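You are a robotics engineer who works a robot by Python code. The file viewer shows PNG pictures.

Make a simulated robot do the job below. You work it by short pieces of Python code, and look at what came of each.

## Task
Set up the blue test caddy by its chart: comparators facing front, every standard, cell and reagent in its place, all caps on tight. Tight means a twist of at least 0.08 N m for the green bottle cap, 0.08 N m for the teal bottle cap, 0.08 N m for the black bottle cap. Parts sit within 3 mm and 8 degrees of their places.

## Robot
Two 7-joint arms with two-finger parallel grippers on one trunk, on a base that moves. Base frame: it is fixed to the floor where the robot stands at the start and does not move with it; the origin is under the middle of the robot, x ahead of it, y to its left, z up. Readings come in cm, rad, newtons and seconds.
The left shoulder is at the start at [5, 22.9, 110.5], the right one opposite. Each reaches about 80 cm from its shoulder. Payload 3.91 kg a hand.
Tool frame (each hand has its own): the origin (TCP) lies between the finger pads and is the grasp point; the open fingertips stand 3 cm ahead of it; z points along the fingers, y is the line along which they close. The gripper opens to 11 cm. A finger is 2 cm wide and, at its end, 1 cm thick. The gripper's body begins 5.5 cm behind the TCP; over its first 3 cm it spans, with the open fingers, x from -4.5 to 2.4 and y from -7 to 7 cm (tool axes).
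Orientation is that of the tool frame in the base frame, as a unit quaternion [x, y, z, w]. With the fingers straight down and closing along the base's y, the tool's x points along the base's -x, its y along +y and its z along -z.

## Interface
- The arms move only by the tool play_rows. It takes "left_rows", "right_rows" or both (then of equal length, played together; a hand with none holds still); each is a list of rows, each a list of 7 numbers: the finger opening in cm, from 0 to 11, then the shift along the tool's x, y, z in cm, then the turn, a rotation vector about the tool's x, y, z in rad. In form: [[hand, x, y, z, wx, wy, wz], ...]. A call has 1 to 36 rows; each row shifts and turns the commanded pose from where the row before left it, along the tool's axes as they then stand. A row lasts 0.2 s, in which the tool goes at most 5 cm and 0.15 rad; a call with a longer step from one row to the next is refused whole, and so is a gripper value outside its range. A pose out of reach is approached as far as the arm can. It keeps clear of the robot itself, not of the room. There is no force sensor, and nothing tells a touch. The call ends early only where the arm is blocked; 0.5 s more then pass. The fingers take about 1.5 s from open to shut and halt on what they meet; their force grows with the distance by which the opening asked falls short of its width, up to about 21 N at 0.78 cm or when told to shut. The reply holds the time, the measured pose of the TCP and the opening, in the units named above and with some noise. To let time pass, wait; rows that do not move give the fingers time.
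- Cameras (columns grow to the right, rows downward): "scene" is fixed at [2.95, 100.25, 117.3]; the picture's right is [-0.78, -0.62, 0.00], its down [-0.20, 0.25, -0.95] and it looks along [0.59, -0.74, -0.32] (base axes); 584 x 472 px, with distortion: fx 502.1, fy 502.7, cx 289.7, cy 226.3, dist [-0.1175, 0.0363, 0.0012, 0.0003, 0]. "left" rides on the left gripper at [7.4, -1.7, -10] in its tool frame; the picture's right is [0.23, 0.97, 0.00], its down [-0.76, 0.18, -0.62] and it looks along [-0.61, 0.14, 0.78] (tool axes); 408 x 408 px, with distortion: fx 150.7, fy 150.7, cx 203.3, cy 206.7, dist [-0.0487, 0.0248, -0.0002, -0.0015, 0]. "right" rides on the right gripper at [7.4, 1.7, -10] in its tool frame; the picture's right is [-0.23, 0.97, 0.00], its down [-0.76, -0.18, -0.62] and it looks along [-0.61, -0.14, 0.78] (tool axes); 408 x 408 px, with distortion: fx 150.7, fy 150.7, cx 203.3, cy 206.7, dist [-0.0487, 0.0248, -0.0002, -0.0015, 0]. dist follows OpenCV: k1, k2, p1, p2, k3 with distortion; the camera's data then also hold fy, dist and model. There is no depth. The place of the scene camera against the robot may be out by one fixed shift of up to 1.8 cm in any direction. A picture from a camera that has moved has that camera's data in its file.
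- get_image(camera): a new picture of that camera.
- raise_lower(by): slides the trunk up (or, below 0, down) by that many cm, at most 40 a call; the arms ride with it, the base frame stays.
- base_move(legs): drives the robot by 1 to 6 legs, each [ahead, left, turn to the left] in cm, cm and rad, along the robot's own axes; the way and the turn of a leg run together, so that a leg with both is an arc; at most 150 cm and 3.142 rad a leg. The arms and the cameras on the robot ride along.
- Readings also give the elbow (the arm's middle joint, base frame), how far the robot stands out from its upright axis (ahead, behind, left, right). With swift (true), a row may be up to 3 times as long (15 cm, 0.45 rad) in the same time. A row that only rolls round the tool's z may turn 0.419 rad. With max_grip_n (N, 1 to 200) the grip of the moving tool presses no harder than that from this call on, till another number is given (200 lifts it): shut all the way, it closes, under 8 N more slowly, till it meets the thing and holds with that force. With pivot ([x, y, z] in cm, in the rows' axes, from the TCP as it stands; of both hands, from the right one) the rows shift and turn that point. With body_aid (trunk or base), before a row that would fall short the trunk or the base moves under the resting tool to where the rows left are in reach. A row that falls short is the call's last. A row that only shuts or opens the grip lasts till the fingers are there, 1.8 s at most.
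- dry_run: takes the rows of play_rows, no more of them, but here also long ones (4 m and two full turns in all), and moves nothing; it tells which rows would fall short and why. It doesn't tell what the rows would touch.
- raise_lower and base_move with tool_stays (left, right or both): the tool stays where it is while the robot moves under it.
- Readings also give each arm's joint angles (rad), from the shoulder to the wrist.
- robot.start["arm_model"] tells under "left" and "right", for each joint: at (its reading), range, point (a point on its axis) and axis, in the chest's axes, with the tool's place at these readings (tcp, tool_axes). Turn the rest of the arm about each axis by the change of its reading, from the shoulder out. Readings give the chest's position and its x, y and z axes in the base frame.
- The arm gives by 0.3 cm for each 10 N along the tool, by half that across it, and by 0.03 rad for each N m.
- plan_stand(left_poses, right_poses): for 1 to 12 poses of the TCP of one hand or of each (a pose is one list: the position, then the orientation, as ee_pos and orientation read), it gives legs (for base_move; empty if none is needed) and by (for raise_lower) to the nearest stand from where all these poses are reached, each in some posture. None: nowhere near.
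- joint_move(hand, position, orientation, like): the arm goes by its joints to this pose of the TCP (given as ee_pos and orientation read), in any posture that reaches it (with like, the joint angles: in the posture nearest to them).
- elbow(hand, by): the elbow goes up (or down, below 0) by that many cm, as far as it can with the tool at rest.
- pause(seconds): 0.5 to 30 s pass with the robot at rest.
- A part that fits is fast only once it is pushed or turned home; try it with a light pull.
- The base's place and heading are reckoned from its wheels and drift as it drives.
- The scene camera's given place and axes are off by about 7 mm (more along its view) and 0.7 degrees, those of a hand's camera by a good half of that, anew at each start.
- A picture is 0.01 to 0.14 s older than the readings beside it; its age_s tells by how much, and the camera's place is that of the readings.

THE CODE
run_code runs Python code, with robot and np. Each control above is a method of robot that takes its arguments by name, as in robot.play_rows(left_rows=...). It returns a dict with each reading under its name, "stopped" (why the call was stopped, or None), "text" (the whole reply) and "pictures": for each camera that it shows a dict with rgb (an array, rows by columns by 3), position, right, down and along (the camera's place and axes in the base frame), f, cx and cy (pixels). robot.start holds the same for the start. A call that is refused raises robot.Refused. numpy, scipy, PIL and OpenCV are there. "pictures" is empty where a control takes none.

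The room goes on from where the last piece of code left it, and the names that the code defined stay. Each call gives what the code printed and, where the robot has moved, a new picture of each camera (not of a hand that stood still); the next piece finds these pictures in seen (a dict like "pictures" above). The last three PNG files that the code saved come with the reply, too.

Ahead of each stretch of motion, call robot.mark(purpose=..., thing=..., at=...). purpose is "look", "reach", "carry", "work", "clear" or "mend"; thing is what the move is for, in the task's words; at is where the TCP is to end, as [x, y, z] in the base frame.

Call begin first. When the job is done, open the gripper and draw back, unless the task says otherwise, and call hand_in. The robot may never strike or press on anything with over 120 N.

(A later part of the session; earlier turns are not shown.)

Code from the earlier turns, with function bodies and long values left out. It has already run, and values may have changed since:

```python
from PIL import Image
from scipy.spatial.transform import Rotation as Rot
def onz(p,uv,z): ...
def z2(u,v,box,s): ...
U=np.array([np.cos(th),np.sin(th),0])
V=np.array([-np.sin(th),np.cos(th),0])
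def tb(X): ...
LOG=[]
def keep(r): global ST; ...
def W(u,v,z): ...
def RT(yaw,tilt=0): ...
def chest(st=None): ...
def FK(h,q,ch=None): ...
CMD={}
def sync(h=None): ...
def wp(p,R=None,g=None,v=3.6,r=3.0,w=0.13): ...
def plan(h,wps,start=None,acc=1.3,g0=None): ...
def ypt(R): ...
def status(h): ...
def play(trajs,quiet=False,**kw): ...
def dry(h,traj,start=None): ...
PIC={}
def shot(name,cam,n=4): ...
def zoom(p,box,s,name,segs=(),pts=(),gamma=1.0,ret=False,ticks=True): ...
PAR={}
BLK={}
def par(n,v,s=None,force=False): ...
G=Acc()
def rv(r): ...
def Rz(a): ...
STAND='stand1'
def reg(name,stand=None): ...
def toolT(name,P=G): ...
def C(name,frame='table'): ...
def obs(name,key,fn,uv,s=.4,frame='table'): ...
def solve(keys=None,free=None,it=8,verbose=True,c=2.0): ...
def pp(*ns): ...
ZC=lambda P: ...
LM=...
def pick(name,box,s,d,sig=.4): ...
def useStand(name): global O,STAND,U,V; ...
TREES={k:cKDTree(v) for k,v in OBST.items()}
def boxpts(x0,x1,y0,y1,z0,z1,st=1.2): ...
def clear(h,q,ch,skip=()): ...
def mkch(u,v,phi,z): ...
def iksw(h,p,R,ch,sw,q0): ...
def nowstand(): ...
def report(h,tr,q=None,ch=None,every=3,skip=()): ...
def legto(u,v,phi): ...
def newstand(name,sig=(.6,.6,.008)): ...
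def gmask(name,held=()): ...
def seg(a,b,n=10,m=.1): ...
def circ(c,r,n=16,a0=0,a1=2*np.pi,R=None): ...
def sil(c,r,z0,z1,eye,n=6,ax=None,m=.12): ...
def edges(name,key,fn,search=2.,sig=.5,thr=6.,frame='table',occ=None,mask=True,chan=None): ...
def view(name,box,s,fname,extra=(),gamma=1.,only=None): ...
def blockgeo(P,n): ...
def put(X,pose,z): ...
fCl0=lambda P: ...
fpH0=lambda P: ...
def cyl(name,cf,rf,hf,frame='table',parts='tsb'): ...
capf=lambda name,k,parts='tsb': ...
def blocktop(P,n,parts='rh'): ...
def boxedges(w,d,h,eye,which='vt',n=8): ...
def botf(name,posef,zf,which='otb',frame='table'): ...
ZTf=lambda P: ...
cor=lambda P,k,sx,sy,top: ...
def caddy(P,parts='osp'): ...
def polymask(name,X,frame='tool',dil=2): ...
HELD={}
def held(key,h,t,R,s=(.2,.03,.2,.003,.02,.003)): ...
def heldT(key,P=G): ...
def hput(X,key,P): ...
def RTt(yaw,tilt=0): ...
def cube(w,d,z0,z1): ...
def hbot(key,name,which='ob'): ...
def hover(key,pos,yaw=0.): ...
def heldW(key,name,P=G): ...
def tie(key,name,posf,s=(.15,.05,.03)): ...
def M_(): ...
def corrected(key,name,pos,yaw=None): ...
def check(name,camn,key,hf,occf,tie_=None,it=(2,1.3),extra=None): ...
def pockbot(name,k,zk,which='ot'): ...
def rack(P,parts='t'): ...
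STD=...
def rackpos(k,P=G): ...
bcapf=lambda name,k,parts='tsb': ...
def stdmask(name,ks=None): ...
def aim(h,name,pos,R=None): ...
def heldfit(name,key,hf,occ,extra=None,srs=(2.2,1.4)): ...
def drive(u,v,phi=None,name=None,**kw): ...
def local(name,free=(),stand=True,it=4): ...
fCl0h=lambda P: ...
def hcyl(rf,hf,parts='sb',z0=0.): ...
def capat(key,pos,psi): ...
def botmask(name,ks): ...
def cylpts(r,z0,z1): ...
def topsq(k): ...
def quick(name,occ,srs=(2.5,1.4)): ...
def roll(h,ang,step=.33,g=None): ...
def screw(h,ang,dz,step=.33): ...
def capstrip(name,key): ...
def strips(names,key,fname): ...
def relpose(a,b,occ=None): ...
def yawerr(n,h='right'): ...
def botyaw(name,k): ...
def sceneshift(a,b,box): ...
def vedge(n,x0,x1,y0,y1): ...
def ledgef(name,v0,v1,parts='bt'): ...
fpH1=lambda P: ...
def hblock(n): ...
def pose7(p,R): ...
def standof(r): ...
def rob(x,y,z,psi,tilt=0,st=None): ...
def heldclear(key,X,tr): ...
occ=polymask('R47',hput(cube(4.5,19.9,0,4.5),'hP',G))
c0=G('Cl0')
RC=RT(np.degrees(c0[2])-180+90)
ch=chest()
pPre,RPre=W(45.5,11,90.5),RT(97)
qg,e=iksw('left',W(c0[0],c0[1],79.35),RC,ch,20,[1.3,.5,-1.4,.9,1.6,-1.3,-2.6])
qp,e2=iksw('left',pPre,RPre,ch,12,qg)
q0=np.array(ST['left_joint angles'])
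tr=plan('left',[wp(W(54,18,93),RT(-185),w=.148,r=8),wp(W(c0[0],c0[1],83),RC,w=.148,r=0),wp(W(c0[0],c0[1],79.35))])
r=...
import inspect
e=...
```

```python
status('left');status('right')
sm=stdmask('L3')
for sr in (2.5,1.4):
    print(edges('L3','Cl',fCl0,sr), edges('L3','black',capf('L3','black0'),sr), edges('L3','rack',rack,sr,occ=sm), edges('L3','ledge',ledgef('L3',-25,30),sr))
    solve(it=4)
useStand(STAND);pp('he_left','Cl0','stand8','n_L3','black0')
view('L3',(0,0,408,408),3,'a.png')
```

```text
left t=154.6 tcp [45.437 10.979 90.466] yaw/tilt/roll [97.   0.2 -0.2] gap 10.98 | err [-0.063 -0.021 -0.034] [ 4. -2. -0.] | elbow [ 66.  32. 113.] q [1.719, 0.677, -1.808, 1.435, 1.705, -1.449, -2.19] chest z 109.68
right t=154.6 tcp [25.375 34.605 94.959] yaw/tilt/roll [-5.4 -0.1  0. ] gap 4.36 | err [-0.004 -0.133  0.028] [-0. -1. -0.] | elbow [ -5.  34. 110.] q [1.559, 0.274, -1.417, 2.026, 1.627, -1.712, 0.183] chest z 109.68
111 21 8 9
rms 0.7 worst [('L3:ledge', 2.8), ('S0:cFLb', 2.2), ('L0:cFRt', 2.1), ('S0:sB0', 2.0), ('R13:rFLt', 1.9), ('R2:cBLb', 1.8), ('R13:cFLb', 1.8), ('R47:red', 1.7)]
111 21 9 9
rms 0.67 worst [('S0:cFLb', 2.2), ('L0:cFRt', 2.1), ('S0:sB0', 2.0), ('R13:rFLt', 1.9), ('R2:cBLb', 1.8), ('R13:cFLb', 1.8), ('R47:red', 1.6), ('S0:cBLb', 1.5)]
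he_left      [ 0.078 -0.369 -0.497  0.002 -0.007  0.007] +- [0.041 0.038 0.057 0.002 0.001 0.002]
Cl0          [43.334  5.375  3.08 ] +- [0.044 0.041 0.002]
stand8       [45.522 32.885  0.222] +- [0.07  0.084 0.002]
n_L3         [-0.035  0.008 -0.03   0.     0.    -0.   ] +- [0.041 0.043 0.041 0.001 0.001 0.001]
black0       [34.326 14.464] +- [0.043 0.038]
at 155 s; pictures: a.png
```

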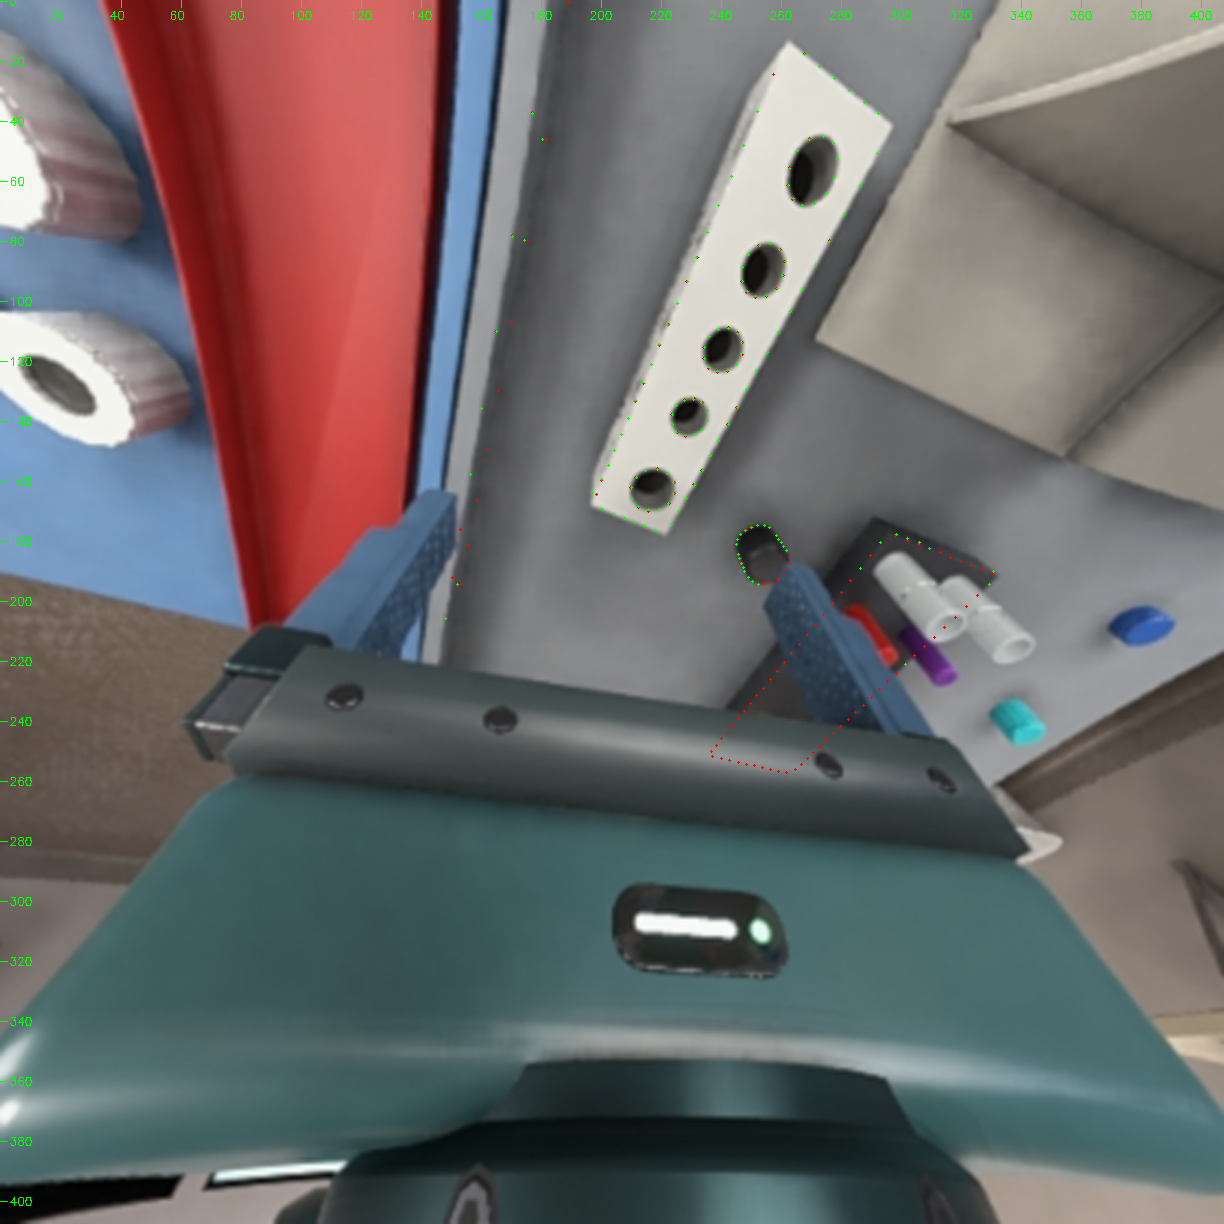

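```python
BLK.pop('L3:ledge');BLK.pop('L3:rack');solve(it=4);useStand(STAND);pp('he_left','Cl0','stand8','n_L3')
c=G('Cl0');RC=RT(np.degrees(c[2])-90);top=float(G('zt')[0]+G('blk')[1]) if np.ndim(G('zt')) else G('zt')+G('blk')[1]
print(top)
pa=aim('left','L3',[c[0],c[1],top+0.8+4.0])
tr=plan('left',[wp(pa,RC,6.5,v=2.5)])+[(pa,RC,6.5)]*1
q=report('left',tr)
pg=aim('left','L3',[c[0],c[1],top+0.8])
q2=report('left',plan('left',[wp(pg,RC,6.5,v=1.5)],start=(pa,RC)),q)
```

```text
rms 0.67 worst [('S0:cFLb', 2.1), ('L0:cFRt', 2.1), ('S0:sB0', 1.9), ('R13:rFLt', 1.9), ('R2:cBLb', 1.8), ('R13:cFLb', 1.7), ('R47:red', 1.7), ('S0:cBLb', 1.5)]
he_left      [ 0.069 -0.362 -0.503  0.002 -0.007  0.006] +- [0.043 0.04  0.058 0.002 0.001 0.002]
Cl0          [43.326  5.355  3.08 ] +- [0.045 0.042 0.002]
stand8       [45.53  32.899  0.223] +- [0.07  0.084 0.002]
n_L3         [-0.037  0.008 -0.02   0.     0.    -0.   ] +- [0.041 0.043 0.041 0.001 0.001 0.001]
78.54315795855123
  2 [44.4  8.2 86.9] [ 1.64   0.585 -1.815  1.27   1.689 -1.392 -2.348] 0.0 (4.2, 'grip/chart') [ 63.  31. 111.]
  5 [43.4  5.4 83.4] [ 1.558  0.468 -1.816  1.052  1.687 -1.347 -2.534] 0.0 (3.9, 'wrist/chart') [ 60.  30. 109.]
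  6 [43.4  5.4 83.4] [ 1.558  0.468 -1.816  1.052  1.687 -1.347 -2.534] 0.0 (3.9, 'wrist/chart') [ 60.  30. 109.]
  min clearance (3.9, 'grip/chart') max err 0.0
  2 [43.4  5.4 80. ] [ 1.498  0.446 -1.828  1.01   1.67  -1.291 -2.549] 0.0 (4.0, 'wrist/chart') [ 59.  30. 107.]
  3 [43.4  5.4 79.4] [ 1.487  0.442 -1.83   1.001  1.668 -1.282 -2.552] 0.0 (4.1, 'fore/chart') [ 59.  30. 107.]
  min clearance (3.9, 'wrist/chart') max err 0.0
at 155 s; pictures: none, as the robot has not moved
```

```python
robot.mark(purpose='reach',thing='chlorine comparator',at=[float(x) for x in pg])
play({'left':tr+[(pa,RC,6.5)]})
shot('L4','left');reg('L4')
for sr in (2.5,1.4):
    print(edges('L4','Cl',fCl0,sr), edges('L4','black',capf('L4','black0'),sr))
    solve(it=4)
useStand(STAND);pp('he_left','Cl0','stand8','n_L4');print(toolT('L4')[0])
view('L4',(60,0,360,300),4,'a.png')
```

```text
left t=156.4 tcp [43.395  5.414 83.361] yaw/tilt/roll [86.3  0.1 -0. ] gap 6.48 | err [-0.032  0.045 -0.036] [ 3. -0. -3.] | elbow [ 60.  30. 109.] q [1.538, 0.457, -1.803, 1.031, 1.674, -1.347, -2.545] chest z 110.26
103 0
rms 0.67 worst [('S0:cFLb', 2.1), ('L0:cFRt', 2.1), ('S0:sB0', 1.9), ('R13:rFLt', 1.9), ('R2:cBLb', 1.8), ('R13:cFLb', 1.7), ('R47:red', 1.7), ('S0:cBLb', 1.5)]
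103 0
rms 0.67 worst [('S0:cFLb', 2.1), ('L0:cFRt', 2.1), ('S0:sB0', 1.9), ('R13:rFLt', 1.9), ('R2:cBLb', 1.8), ('R13:cFLb', 1.7), ('R47:red', 1.7), ('S0:cBLb', 1.5)]
he_left      [ 0.087 -0.369 -0.513  0.002 -0.006  0.006] +- [0.04  0.039 0.054 0.002 0.001 0.002]
Cl0          [43.332  5.355  3.079] +- [0.044 0.042 0.001]
stand8       [45.559 32.891  0.223] +- [0.065 0.081 0.002]
n_L4         [-0.046 -0.022  0.019  0.     0.     0.   ] +- [0.033 0.034 0.035 0.001 0.001 0.001]
[43.324  5.39  83.38 ]
at 156 s; pictures: scene, left, a.png
```

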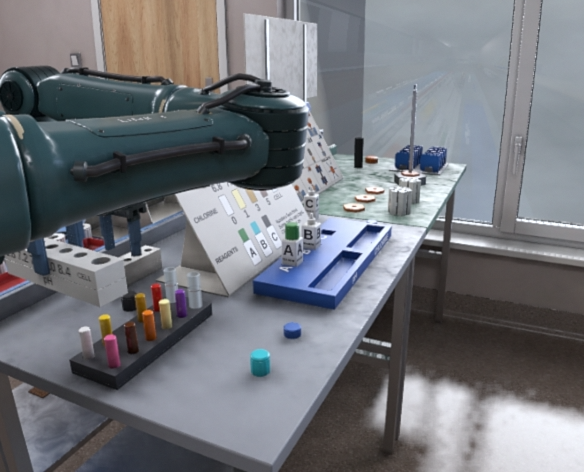

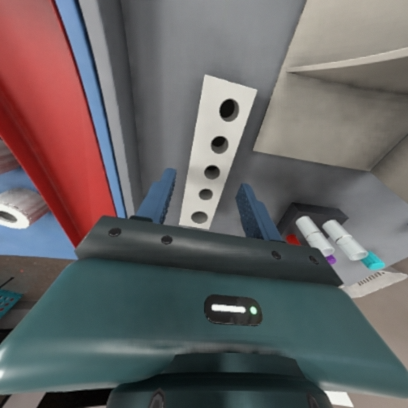

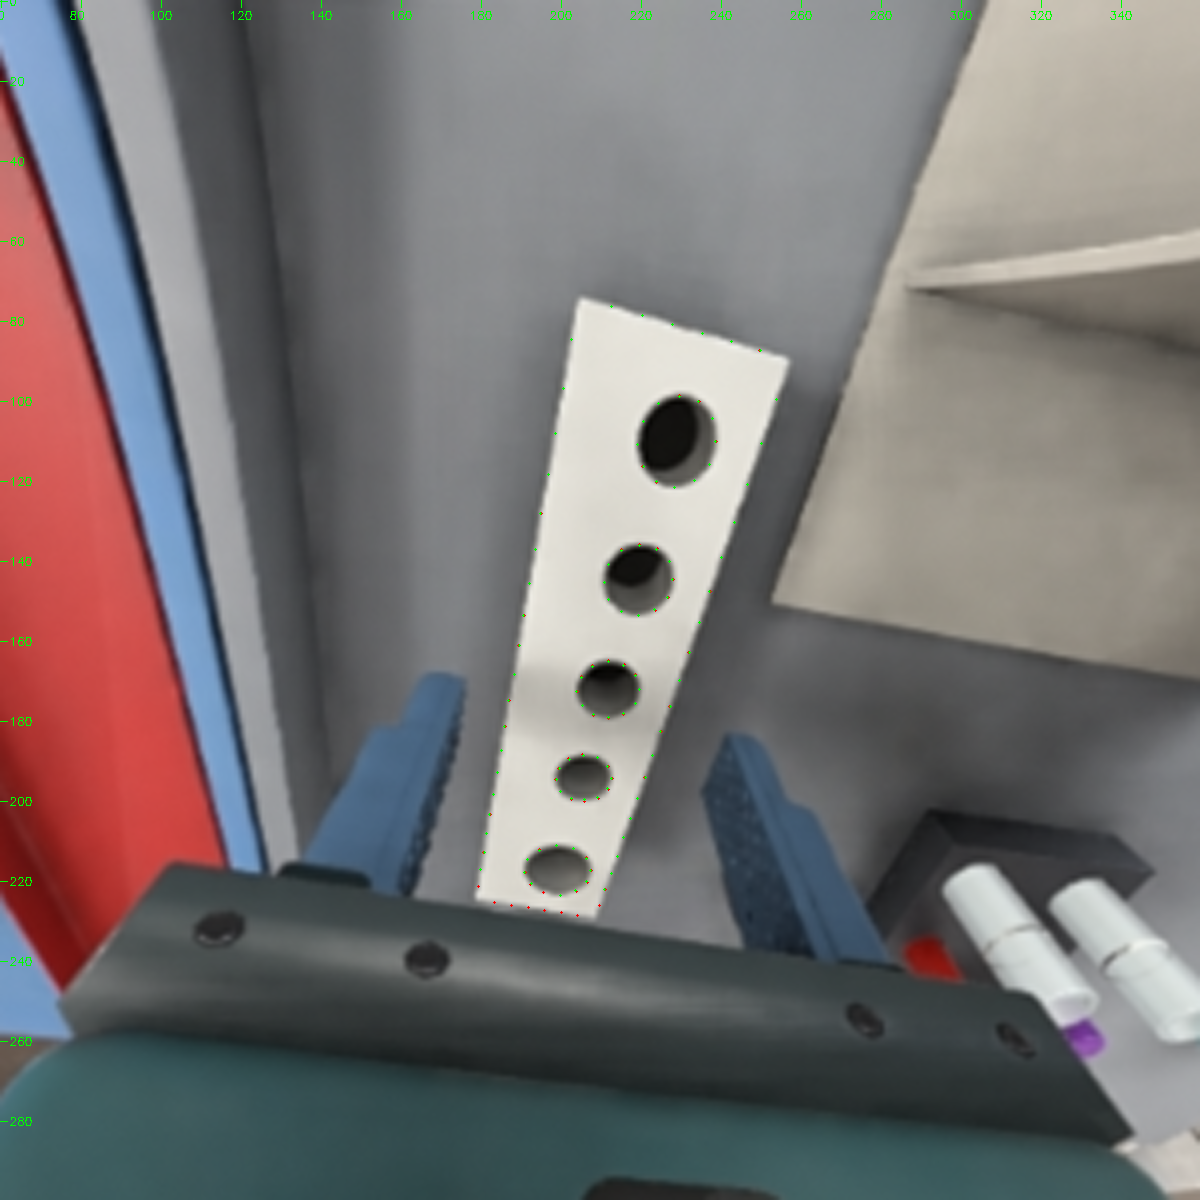

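```python
c=G('Cl0');RC=RT(np.degrees(c[2])-90);top=float(G('zt')+G('blk')[1])
pg=aim('left','L4',[c[0],c[1],top+0.8])
tr=plan('left',[wp(pg,RC,6.5,v=1.5)])
play({'left':tr+[(pg,RC,0.),(pg,RC,0.)]})
shot('L5','left');reg('L5')
tt,Rt=toolT('L5');Rb=Rz(c[2]);held('hC','left',Rt.T@(np.array([c[0],c[1],float(G('zt'))])-tt),Rt.T@Rb,s=(.2,.03,.2,.003,.02,.003))
print(G('hC'),HELD['hC'][1])
view('L5',(60,0,360,300),4,'a.png',extra=[(hblock(4)('hC','L5')(G),'tool')])
```

```text
left t=158.7 tcp [43.304  5.223 79.325] yaw/tilt/roll [86.4  0.  -0.1] gap 4.4 | err [-0.107 -0.109 -0.036] [ 1. -2. -1.] | elbow [ 59.  30. 107.] q [1.456, 0.424, -1.815, 0.96, 1.651, -1.274, -2.571] chest z 110.73
[-0.13  -0.009  5.246  0.     0.     0.   ] [[ 0.001  1.    -0.001]
 [ 1.    -0.001 -0.002]
 [-0.002 -0.001 -1.   ]]
at 159 s; pictures: scene, left, a.png
```

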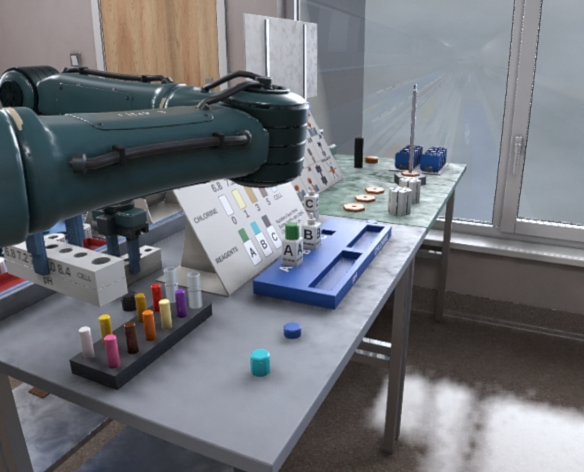

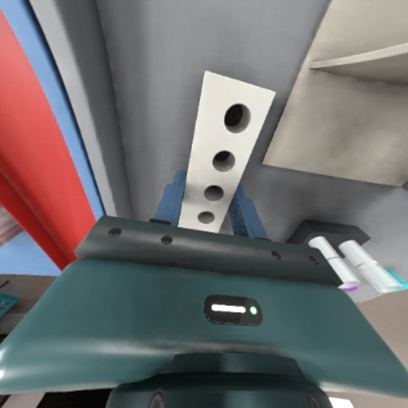

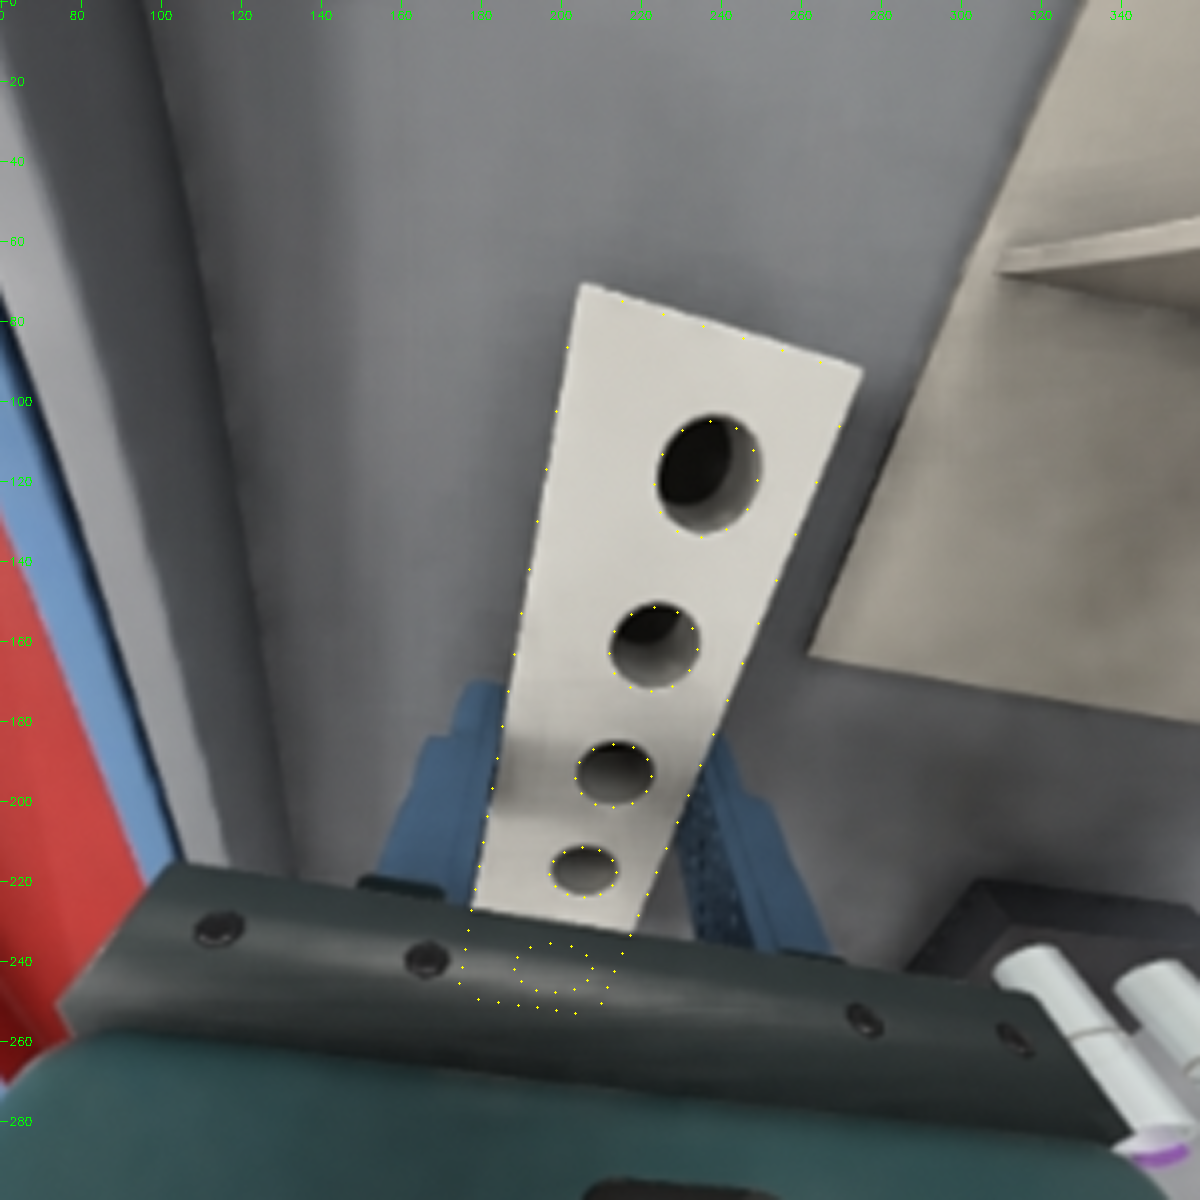

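```python
for sr in (2,1.3):
    print(edges('L5','hC',hblock(4)('hC','L5'),sr,frame='tool'));solve(it=3)
useStand(STAND);pp('hC','he_left','hP')
last=None
for s in LOG:
    c,Rc=chest(s);t=tb(c);a=(round(t[0]),round(t[1]),round(np.degrees(np.arctan2(Rc[:,0]@V,Rc[:,0]@U))))
    if last is None or np.abs(np.array(a)-last).max()>1: print(s['clock'],a,s['stopped'])
    last=np.array(a)
print(ST['text'])
for k,t in TREES.items(): print(k,t.data.min(0),t.data.max(0))
```

```text
70
rms 0.66 worst [('S0:cFLb', 2.1), ('L0:cFRt', 2.1), ('S0:sB0', 1.9), ('R13:rFLt', 1.8), ('R2:cBLb', 1.8), ('R13:cFLb', 1.7), ('R47:red', 1.7), ('S0:cBLb', 1.5)]
69
rms 0.66 worst [('S0:cFLb', 2.1), ('L0:cFRt', 2.1), ('S0:sB0', 1.9), ('R13:rFLt', 1.8), ('R2:cBLb', 1.8), ('R13:cFLb', 1.7), ('R47:red', 1.7), ('S0:cBLb', 1.5)]
hC           [-0.034 -0.     5.244  0.     0.002  0.   ] +- [0.037 0.021 0.056 0.003 0.005 0.002]
he_left      [ 0.088 -0.38  -0.513  0.002 -0.006  0.006] +- [0.04  0.032 0.052 0.002 0.001 0.001]
hP           [ 0.01   0.005  5.276  0.    -0.006  0.   ] +- [0.023 0.016 0.051 0.003 0.004 0.002]
11.5 (16, 71, -13) None
27.5 (60, 66, -24) None
37.8 (20, 65, -24) None
62.0 (64, 66, -24) None
73.0 (22, 65, -24) None
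118.8 (31, 64, -20) stopped in leg 1: the robot was blocked (the scanner: something stands in the base's way); the commanded pose is now the measured one
122.8 (53, 65, -10) stopped in leg 2: the robot was blocked (the scanner: something stands in the base's way); the commanded pose is now the measured one
150.6 (28, 67, -96) None
clock: 158.7
left_ee_pos: [86.56, 47.6, 79.39]
left_orientation: [0.761, -0.649, 0.0, -0.001]
left_finger_gap: 4.4
left_joint angles: [1.456, 0.424, -1.815, 0.96, 1.651, -1.274, -2.571]
left_elbow: [96.69, 74.87, 107.0]
right_ee_pos: [62.56, 72.33, 94.98]
right_orientation: [-0.064, 0.998, 0.0, -0.001]
right_finger_gap: 4.36
right_joint angles: [1.539, 0.278, -1.438, 2.032, 1.599, -1.698, 0.182]
right_elbow: [33.96, 65.02, 110.17]
left joints allow a turn about the tool's z of: [0.349, -5.585]
trunk travel left (down, up): [-32.6, 17.7]
robot x, y, heading: [58.53, 104.15, -1.445]
stands out: [69.5, 29.5, 40.7, 35.1]
chest position: [58.41, 103.91, 110.73]
chest axes: [[0.126, -0.992, -0.0001], [0.992, 0.126, 0.0], [0.0, -0.0001, 1.0]]
chart [ 20.2 -39.5  74. ] [ 37.2   3.  100.4]
nb [ 56.4 -53.   74. ] [ 74.  -10.5 100.4]
ledge [ 52.  -53.   78.1] [54.5 36.  78.1]
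gchart [ 33. -97.  74.] [ 50.  -55.  100.4]
at 159 s; pictures: none, as the robot has not moved
```

```python
p0,R0=CMD['left'];pc,Rc=rob(33,27,95,-90)
t0=tb(p0)
tr=plan('left',[wp(p0+[0,0,5],R0,v=2.,r=3),wp(W(46,16,91),RT(105),r=5),wp(pc,Rc)])
q=report('left',tr);print(len(tr),heldclear('hC',boxpts(-2.2,2.2,-8.4,8.4,0,4.5),tr))
print(dry('left',tr))
```

```text
2 [43.5  5.6 83.5] [ 1.534  0.474 -1.803  1.059  1.666 -1.338 -2.52 ] 0.0 (4.0, 'wrist/chart') [ 60.  30. 109.]
  5 [45.1 12.4 88.8] [ 1.669  0.705 -1.811  1.507  1.658 -1.4   -2.107] 0.0 (6.8, 'grip/chart') [ 67.  33. 113.]
  8 [47.2 19.1 91.8] [ 1.764  0.898 -1.816  1.835  1.662 -1.449 -1.609] 0.0 (12.7, 'grip/chart') [ 71.  37. 114.]
  11 [49.1 23.8 93.1] [ 1.819  1.034 -1.823  2.033  1.667 -1.482 -1.175] 0.0 (17.8, 'grip/chart') [ 74.  40. 115.]
  14 [50.9 28.4 94.3] [ 1.876  1.173 -1.822  2.211  1.683 -1.527 -0.761] 0.0 (21.7, 'grip/ledge') [ 77.  43. 114.]
  17 [51.9 31.  95. ] [ 1.91   1.255 -1.816  2.303  1.7   -1.559 -0.536] 0.0 (22.4, 'grip/ledge') [ 78.  46. 114.]
  min clearance (3.8, 'fore/chart') max err 0.0
18 (4.0, 'chart')
every row is in reach
at 159 s; pictures: scene
```

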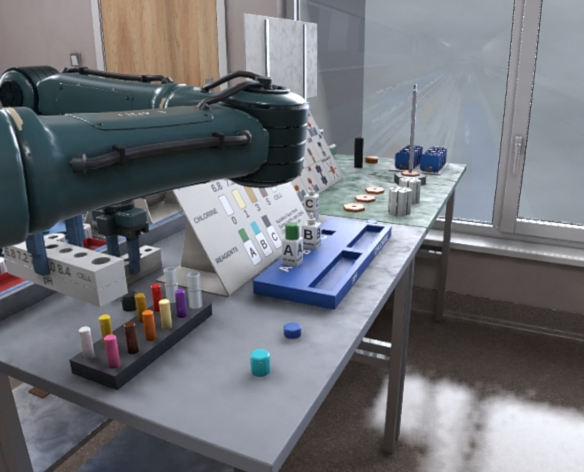

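```python
robot.mark(purpose='carry',thing='chlorine comparator',at=[float(x) for x in pc])
play({'left':tr})
def arcpts(a,b,n=12):
    dphi=np.radians(b[2]-a[2]);d=(Rz(-np.radians(a[2]))@[b[0]-a[0],b[1]-a[1],0])[:2]
    if abs(dphi)>1e-4:
        s_,c_=np.sin(dphi)/dphi,(1-np.cos(dphi))/dphi;d=np.linalg.solve(np.array([[s_,-c_],[c_,s_]]),d)
    o=[]
    for s in np.linspace(0,1,n):
        t=dphi*s;s_,c_=(np.sin(t)/t,(1-np.cos(t))/t) if abs(t)>1e-6 else (1,0)
        e=Rz(np.radians(a[2]))[:2,:2]@np.array([[s_,-c_],[c_,s_]])@(d*s);o.append([a[0]+e[0],a[1]+e[1],a[2]+np.degrees(t)])
    return [float(d[0]),float(d[1]),float(dphi)],np.array(o)
a=nowstand()[:3];m=(-33,55,-42);e=(-27,-14,0)
l1,o1=arcpts(a,m);l2,o2=arcpts(m,e)
for o in (o1,o2):
    for u,v,ph in o:
        ch=mkch(u,v,ph,ST['chest position'][2])
        print(np.round([u,v,ph],1),round(np.hypot(u+.5,v-32.6),1),clear('left',ST['left_joint angles'],ch),clear('right',ST['right_joint angles'],ch))
print(l1,l2)
```

```text
left t=162.8 tcp [51.93  30.915 95.043] yaw/tilt/roll [174.6  -0.   -0.3] gap 4.4 | err [ 0.005 -0.055  0.043] [ 5. -0.  3.] | elbow [ 78.  45. 114.] q [1.885, 1.25, -1.787, 2.297, 1.702, -1.571, -0.532] chest z 110.75
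[ 28.3  66.4 -95.5] 44.4 (22.5, 'grip/ledge') (24.9, 'grip/chart')
[ 22.6  67.8 -90.7] 42.1 (22.5, 'grip/ledge') (27.0, 'grip/chart')
[ 16.8  68.7 -85.8] 40.1 (22.7, 'grip/ledge') (29.0, 'grip/chart')
[ 10.9  69.1 -80.9] 38.3 (23.2, 'grip/ledge') (30.9, 'grip/chart')
[  5.   69.1 -76.1] 36.9 (24.2, 'grip/ledge') (32.8, 'grip/chart')
[ -0.8  68.5 -71.2] 35.9 (25.9, 'grip/ledge') (34.5, 'grip/chart')
[ -6.6  67.4 -66.3] 35.3 (28.2, 'grip/ledge') (36.2, 'grip/chart')
[-12.3  65.8 -61.5] 35.3 (30.9, 'grip/ledge') (37.8, 'grip/chart')
[-17.8  63.8 -56.6] 35.7 (34.0, 'grip/ledge') (39.3, 'grip/chart')
[-23.1  61.3 -51.7] 36.5 (37.3, 'grip/ledge') (40.7, 'grip/chart')
[-28.2  58.4 -46.9] 37.8 (40.8, 'grip/ledge') (41.9, 'grip/chart')
[-33.  55. -42.] 39.5 (44.4, 'grip/ledge') (43.0, 'grip/chart')
[-33.  55. -42.] 39.5 (44.4, 'grip/ledge') (43.0, 'grip/chart')
[-34.6  48.8 -38.2] 37.7 (44.1, 'grip/chart') (40.5, 'grip/chart')
[-35.7  42.4 -34.4] 36.6 (41.6, 'grip/chart') (38.1, 'grip/chart')
[-36.4  36.  -30.5] 36.1 (39.1, 'grip/chart') (35.7, 'grip/chart')
[-36.7  29.6 -26.7] 36.4 (36.6, 'grip/chart') (33.4, 'grip/chart')
[-36.6  23.2 -22.9] 37.3 (34.0, 'grip/chart') (31.3, 'grip/chart')
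[-36.1  16.7 -19.1] 38.9 (31.6, 'grip/chart') (29.3, 'grip/chart')
[-35.1  10.4 -15.3] 41.1 (29.1, 'grip/chart') (27.6, 'grip/chart')
[-33.7   4.1 -11.5] 43.7 (26.7, 'grip/chart') (26.1, 'grip/chart')
[-31.9  -2.1  -7.6] 46.8 (24.4, 'grip/chart') (24.4, 'grip/chart')
[-29.6  -8.1  -3.8] 50.1 (22.2, 'grip/chart') (22.5, 'grip/chart')
[-27. -14.   0.] 53.6 (20.1, 'grip/chart') (20.4, 'grip/chart')
[-11.980324600020975, -63.56373702451128, 0.9345321600069514] [31.018710928710245, -63.683120916579824, 0.7330382858376184]
at 163 s; pictures: scene, left
```

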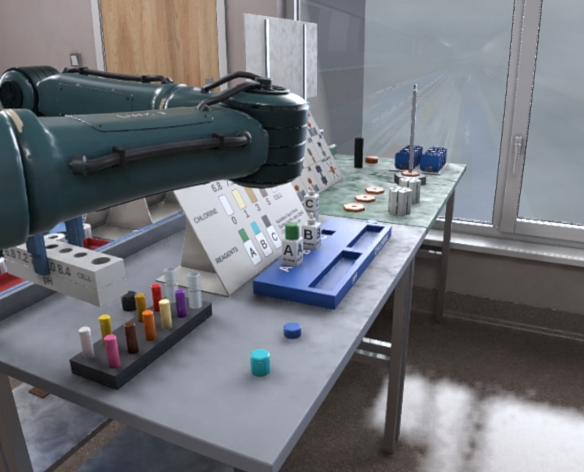

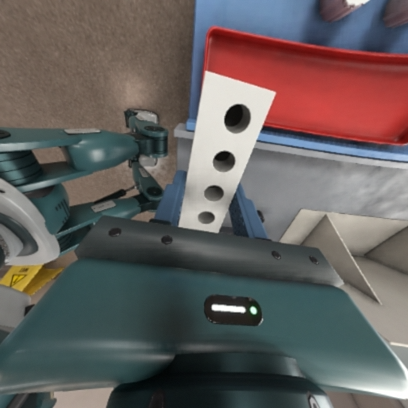

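```python
shot('L6','left');reg('L6');shot('R48','right');reg('R48')
c=C('L6')
for uv in [(30,280),(5,270),(60,272),(20,295),(150,130),(150,200),(140,115)]:
    print(uv,[onz(c,uv,z).round(0) for z in (0,30)])
a=zoom(PIC['L6'],(0,0,408,408),2,None);b=zoom(PIC['R48'],(0,0,408,408),2,None)
Image.fromarray(np.hstack([a,b])).save('a.png')
```

```text
(30, 280) [array([-198.,  262.,    0.]), array([-125.,  197.,   30.])]
(5, 270) [array([-168.,  275.,    0.]), array([-103.,  206.,   30.])]
(60, 272) [array([-168.,  209.,    0.]), array([-103.,  159.,   30.])]
(20, 295) [array([-256.,  308.,    0.]), array([-166.,  229.,   30.])]
(150, 130) [array([35., 64.,  0.]), array([42., 55., 30.])]
(150, 200) [array([-22.,  69.,  -0.]), array([ 1., 59., 30.])]
(140, 115) [array([42., 70.,  0.]), array([47., 59., 30.])]
at 163 s; pictures: a.png
```

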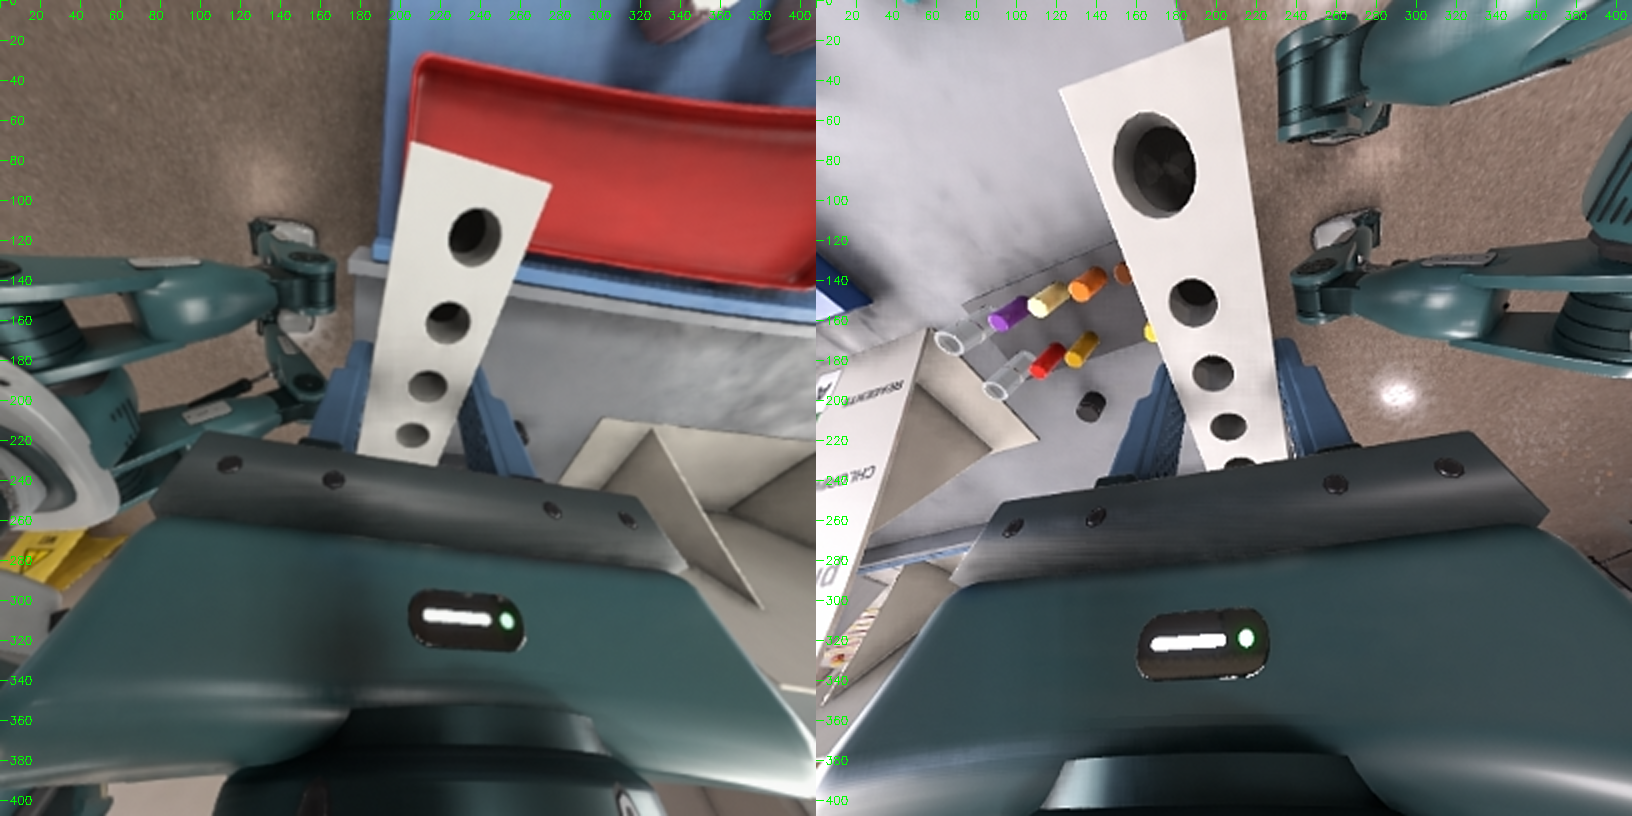

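```python
robot.mark(purpose='carry',thing='both comparators',at=[float(x) for x in W(5,-14,95)])
r=keep(robot.base_move(legs=[l1,l2]));print(r['stopped'],np.round(nowstand(),1));newstand('stand9',sig=(2.,2.,.03));sync()
status('left');status('right')
shot('R49','right');reg('R49');shot('L7','left');reg('L7');shot('S17','scene');reg('S17','stand0')
a=view('R49',(0,0,408,408),2,None,extra=[(caddy(G),'table'),(rack(G),'table')]);b=view('L7',(0,0,408,408),2,None,extra=[(caddy(G),'table'),(rack(G),'table')])
Image.fromarray(np.hstack([b,a])).save('a.png')
```

```text
None [-23.6 -13.3   2.9 110.8]
left t=174.3 tcp [ 7.995 15.326 94.99 ] yaw/tilt/roll [-87.1   0.1   0.1] gap 4.4 | err [0. 0. 0.] [0. 0. 0.] | elbow [-10.  39. 114.] q [1.883, 1.258, -1.787, 2.304, 1.695, -1.566, -0.534] chest z 110.77
right t=174.3 tcp [  8.174 -11.574  94.94 ] yaw/tilt/roll [93.  -0.1  0.1] gap 4.36 | err [0. 0. 0.] [0. 0. 0.] | elbow [ 13. -41. 110.] q [1.541, 0.276, -1.436, 2.032, 1.602, -1.7, 0.183] chest z 110.77
at 174 s; pictures: scene, right, left, a.png
```

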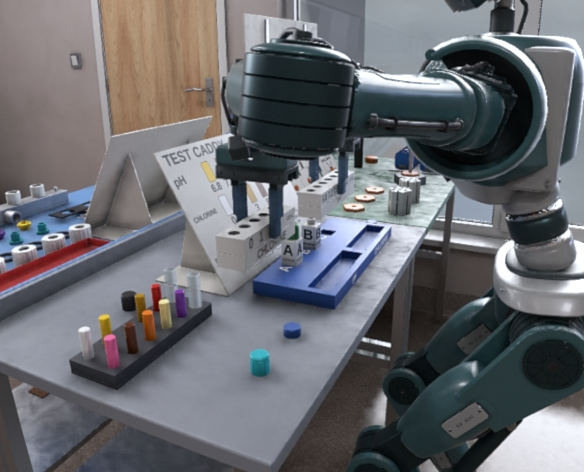

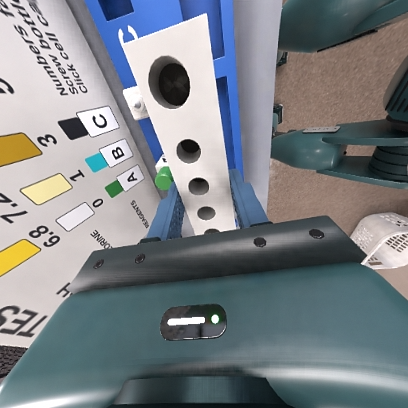

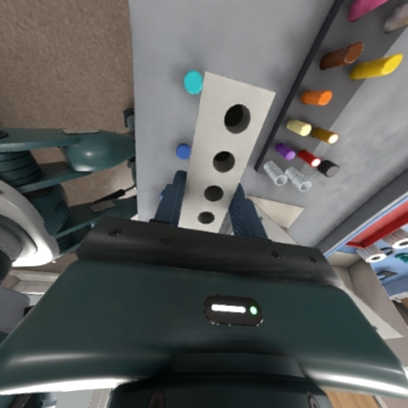

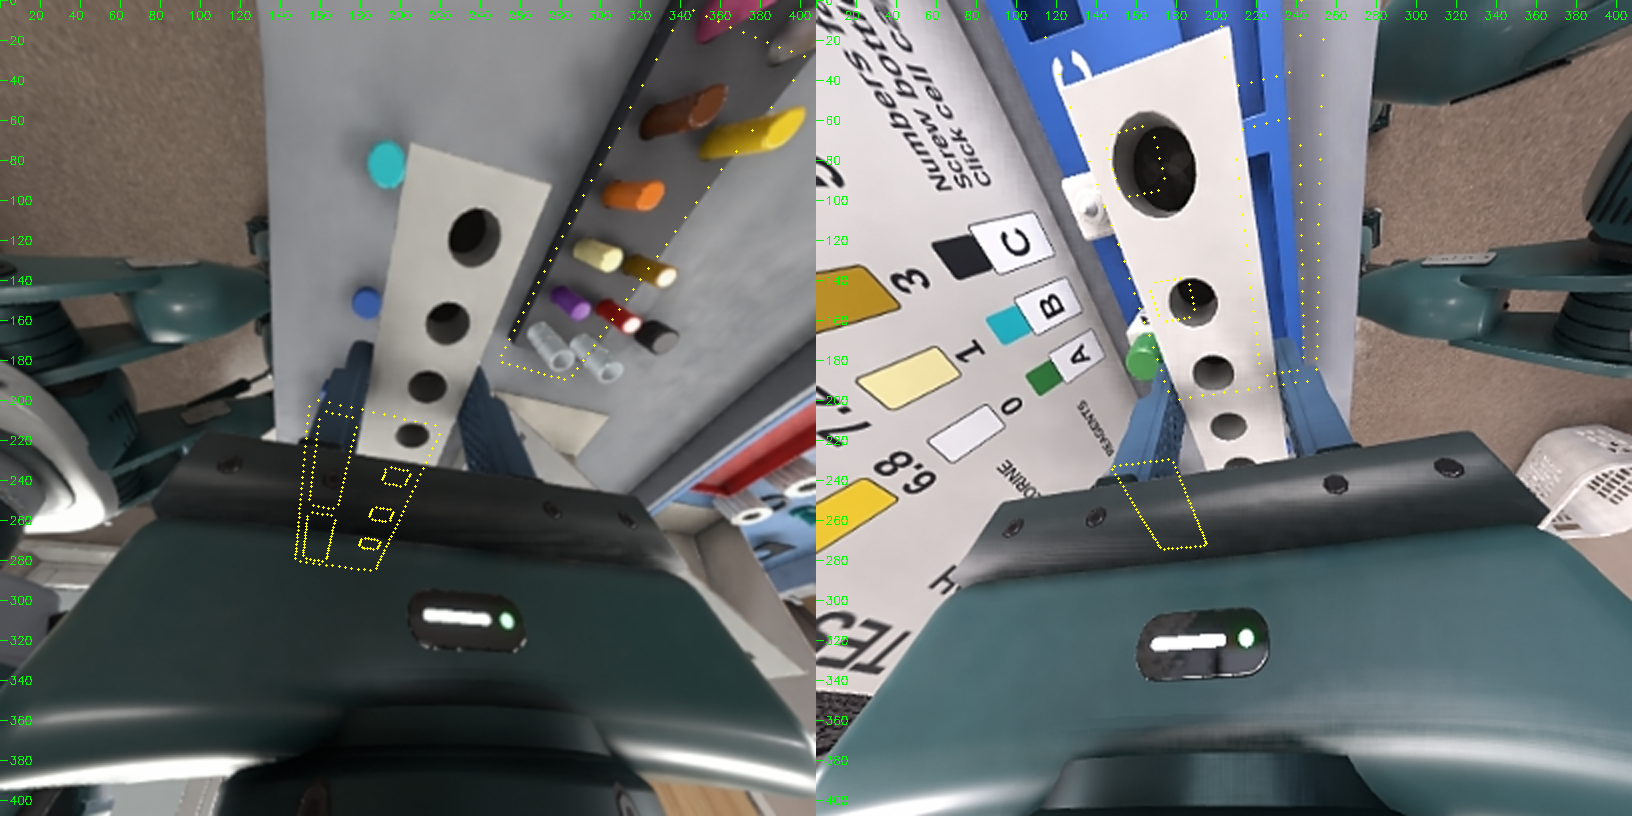

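```python
zt=float(G('zt'))
bx=(0,0,408,408)
obs('L7','t1',lambda P:np.r_[P('teal0'),zt+2.7],z2(386,163,bx,2),2)
obs('L7','t2',lambda P:np.r_[P('blue10'),zt+1.3],z2(367,302,bx,2),2)
obs('R49','t3',lambda P:np.r_[P('A1')[:2],85.],z2(325,360,bx,2),3)
obs('R49','t4',lambda P:np.r_[P('B1')[:2],84.6],z2(274,210,bx,2),2)
local('L7');print(np.round(nowstand(),2))
def hmask(name,key,X): return polymask(name,hput(X,key,G),'tool',2)
XP=cube(4.45,19.9,0,4.5);XC=cube(4.45,16.9,0,4.5)
for k in ['L7:t1','L7:t2','R49:t3','R49:t4']: BLK.pop(k)
for sr in (3,2,1.4):
    print(edges('R49','cad',caddy,sr,occ=hmask('R49','hP',XP)|botmask('R49',['A1','B1'])),edges('L7','rack',rack,sr,occ=hmask('L7','hC',XC)|stdmask('L7')),
      edges('L7','teal',capf('L7','teal0','tn'),sr,occ=hmask('L7','hC',XC)),edges('L7','blue',bcapf('L7','blue10','tn'),sr,occ=hmask('L7','hC',XC)))
    local('L7')
print(np.round(nowstand(),2));pp('stand9','n_L7','n_R49')
a=view('R49',(60,0,330,270),3,None);b=view('L7',(138,0,408,270),3,None)
Image.fromarray(np.hstack([b,a])).save('a.png')
```

```text
[-25.11 -14.03   1.05 110.77]
36 34 12 14
49 36 12 14
49 35 12 14
[-25.48 -13.52   0.42 110.77]
stand9       [46.5   34.472  0.266] +- [0.04  0.042 0.001]
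n_L7         [ 0.01   0.061  0.01  -0.    -0.     0.001] +- [0.043 0.039 0.032 0.001 0.001 0.001]
n_R49        [-0.011 -0.062  0.019 -0.001 -0.    -0.001] +- [0.043 0.039 0.035 0.001 0.001 0.001]
at 174 s; pictures: a.png
```

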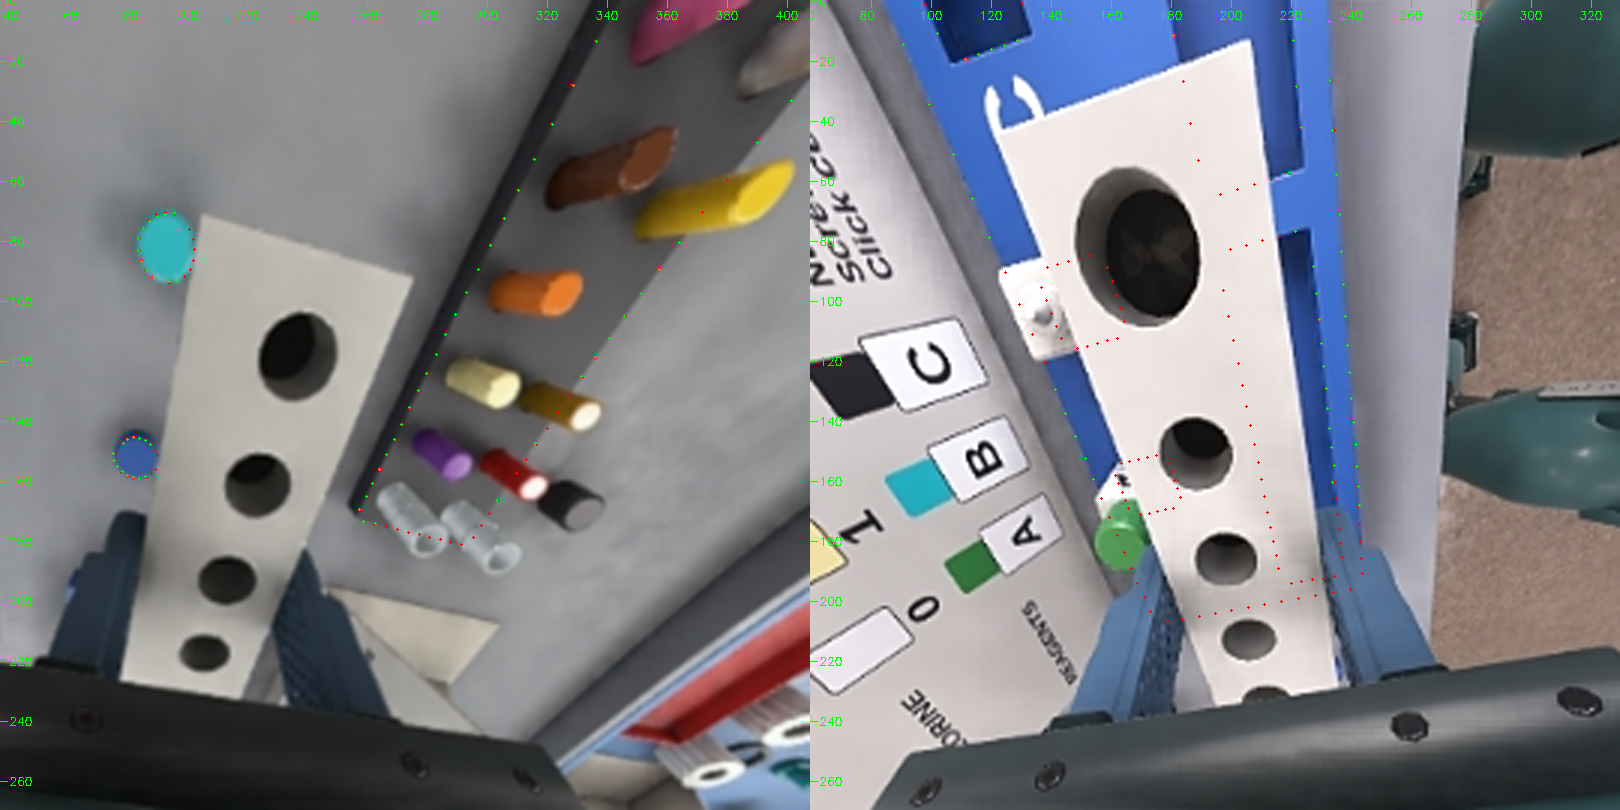

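```python
print(edges('R49','hP',hblock(5)('hP','R49'),1.5,frame='tool'),edges('L7','hC',hblock(4)('hC','L7'),1.5,frame='tool'))
print([np.sqrt(np.mean(BLK[k](G)**2)).round(2) for k in ('R49:hP','L7:hC')])
solve(it=3);useStand(STAND);pp('hP','hC','slot','cad')
sl=G('slot');PH=np.array([(sl[0]+sl[1])/2,(sl[2]+sl[3])/2]);CL=np.array([(sl[0]+sl[1])/2,(sl[4]+sl[5])/2]);print(PH,CL)
p,R=hover('hP',[*PH,ZC(G)+1.5],0.)
tr=plan('right',[wp(p,R,v=2.5)])
report('right',tr)
robot.mark(purpose='carry',thing='pH comparator',at=[float(x) for x in hover('hP',[*PH,75.25],0.)[0]])
play({'right':tr+[tr[-1]]*2})
shot('R50','right');reg('R50')
occ=hmask('R50','hP',XP)|botmask('R50',['A1','B1'])
heldfit('R50','hP',hblock(5),occ)
view('R50',(0,0,330,270),4,'a.png')
```

```text
72 69
[np.float64(0.64), np.float64(0.83)]
rms 0.67 worst [('S0:cFLb', 2.2), ('L0:cFRt', 2.1), ('S0:sB0', 2.0), ('R2:cBLb', 1.9), ('R13:rFLt', 1.8), ('R13:cFLb', 1.8), ('R47:red', 1.7), ('S0:cBLb', 1.6)]
hP           [ 0.018  0.003  5.279  0.    -0.005  0.   ] +- [0.021 0.015 0.049 0.003 0.003 0.001]
hC           [-0.034 -0.006  5.233  0.    -0.001 -0.001] +- [0.033 0.021 0.053 0.003 0.004 0.002]
slot         [  1.387   5.973  -1.497 -21.453 -23.467 -40.406] +- [0.006 0.009 0.008 0.026 0.028 0.073]
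cad          [16.437 41.902  2.876] +- [0.019 0.062 0.022]
[  3.68  -11.475] [  3.68  -31.936]
  2 [  5.3 -12.5  90.5] [ 1.467  0.256 -1.524  2.05   1.492 -1.639  0.22 ] 0.0 (17.8, 'grip/chart') [ 10. -42. 108.]
  5 [  3.8 -11.5  84.3] [ 1.364  0.217 -1.649  2.033  1.337 -1.558  0.262] 0.0 (16.0, 'grip/chart') [ 10. -41. 104.]
  6 [  3.7 -11.4  83.7] [ 1.355  0.213 -1.66   2.03   1.323 -1.551  0.265] 0.0 (15.8, 'grip/chart') [ 10. -41. 104.]
  min clearance (15.8, 'grip/chart') max err 0.0
right t=176.1 tcp [  3.738 -11.37   83.834] yaw/tilt/roll [89.9 -0.2  0. ] gap 4.36 | err [0.054 0.058 0.095] [ 1.  1. -2.] | elbow [ 10. -40. 104.] q [1.349, 0.215, -1.649, 2.028, 1.321, -1.559, 0.262] chest z 110.77
held base [  3.743 -11.423  78.523] [-0.135  0.035 -0.18 ] pose fix [ 0.003 -0.    -0.016] ZC 76.96192103338478
at 176 s; pictures: scene, right, a.png
```

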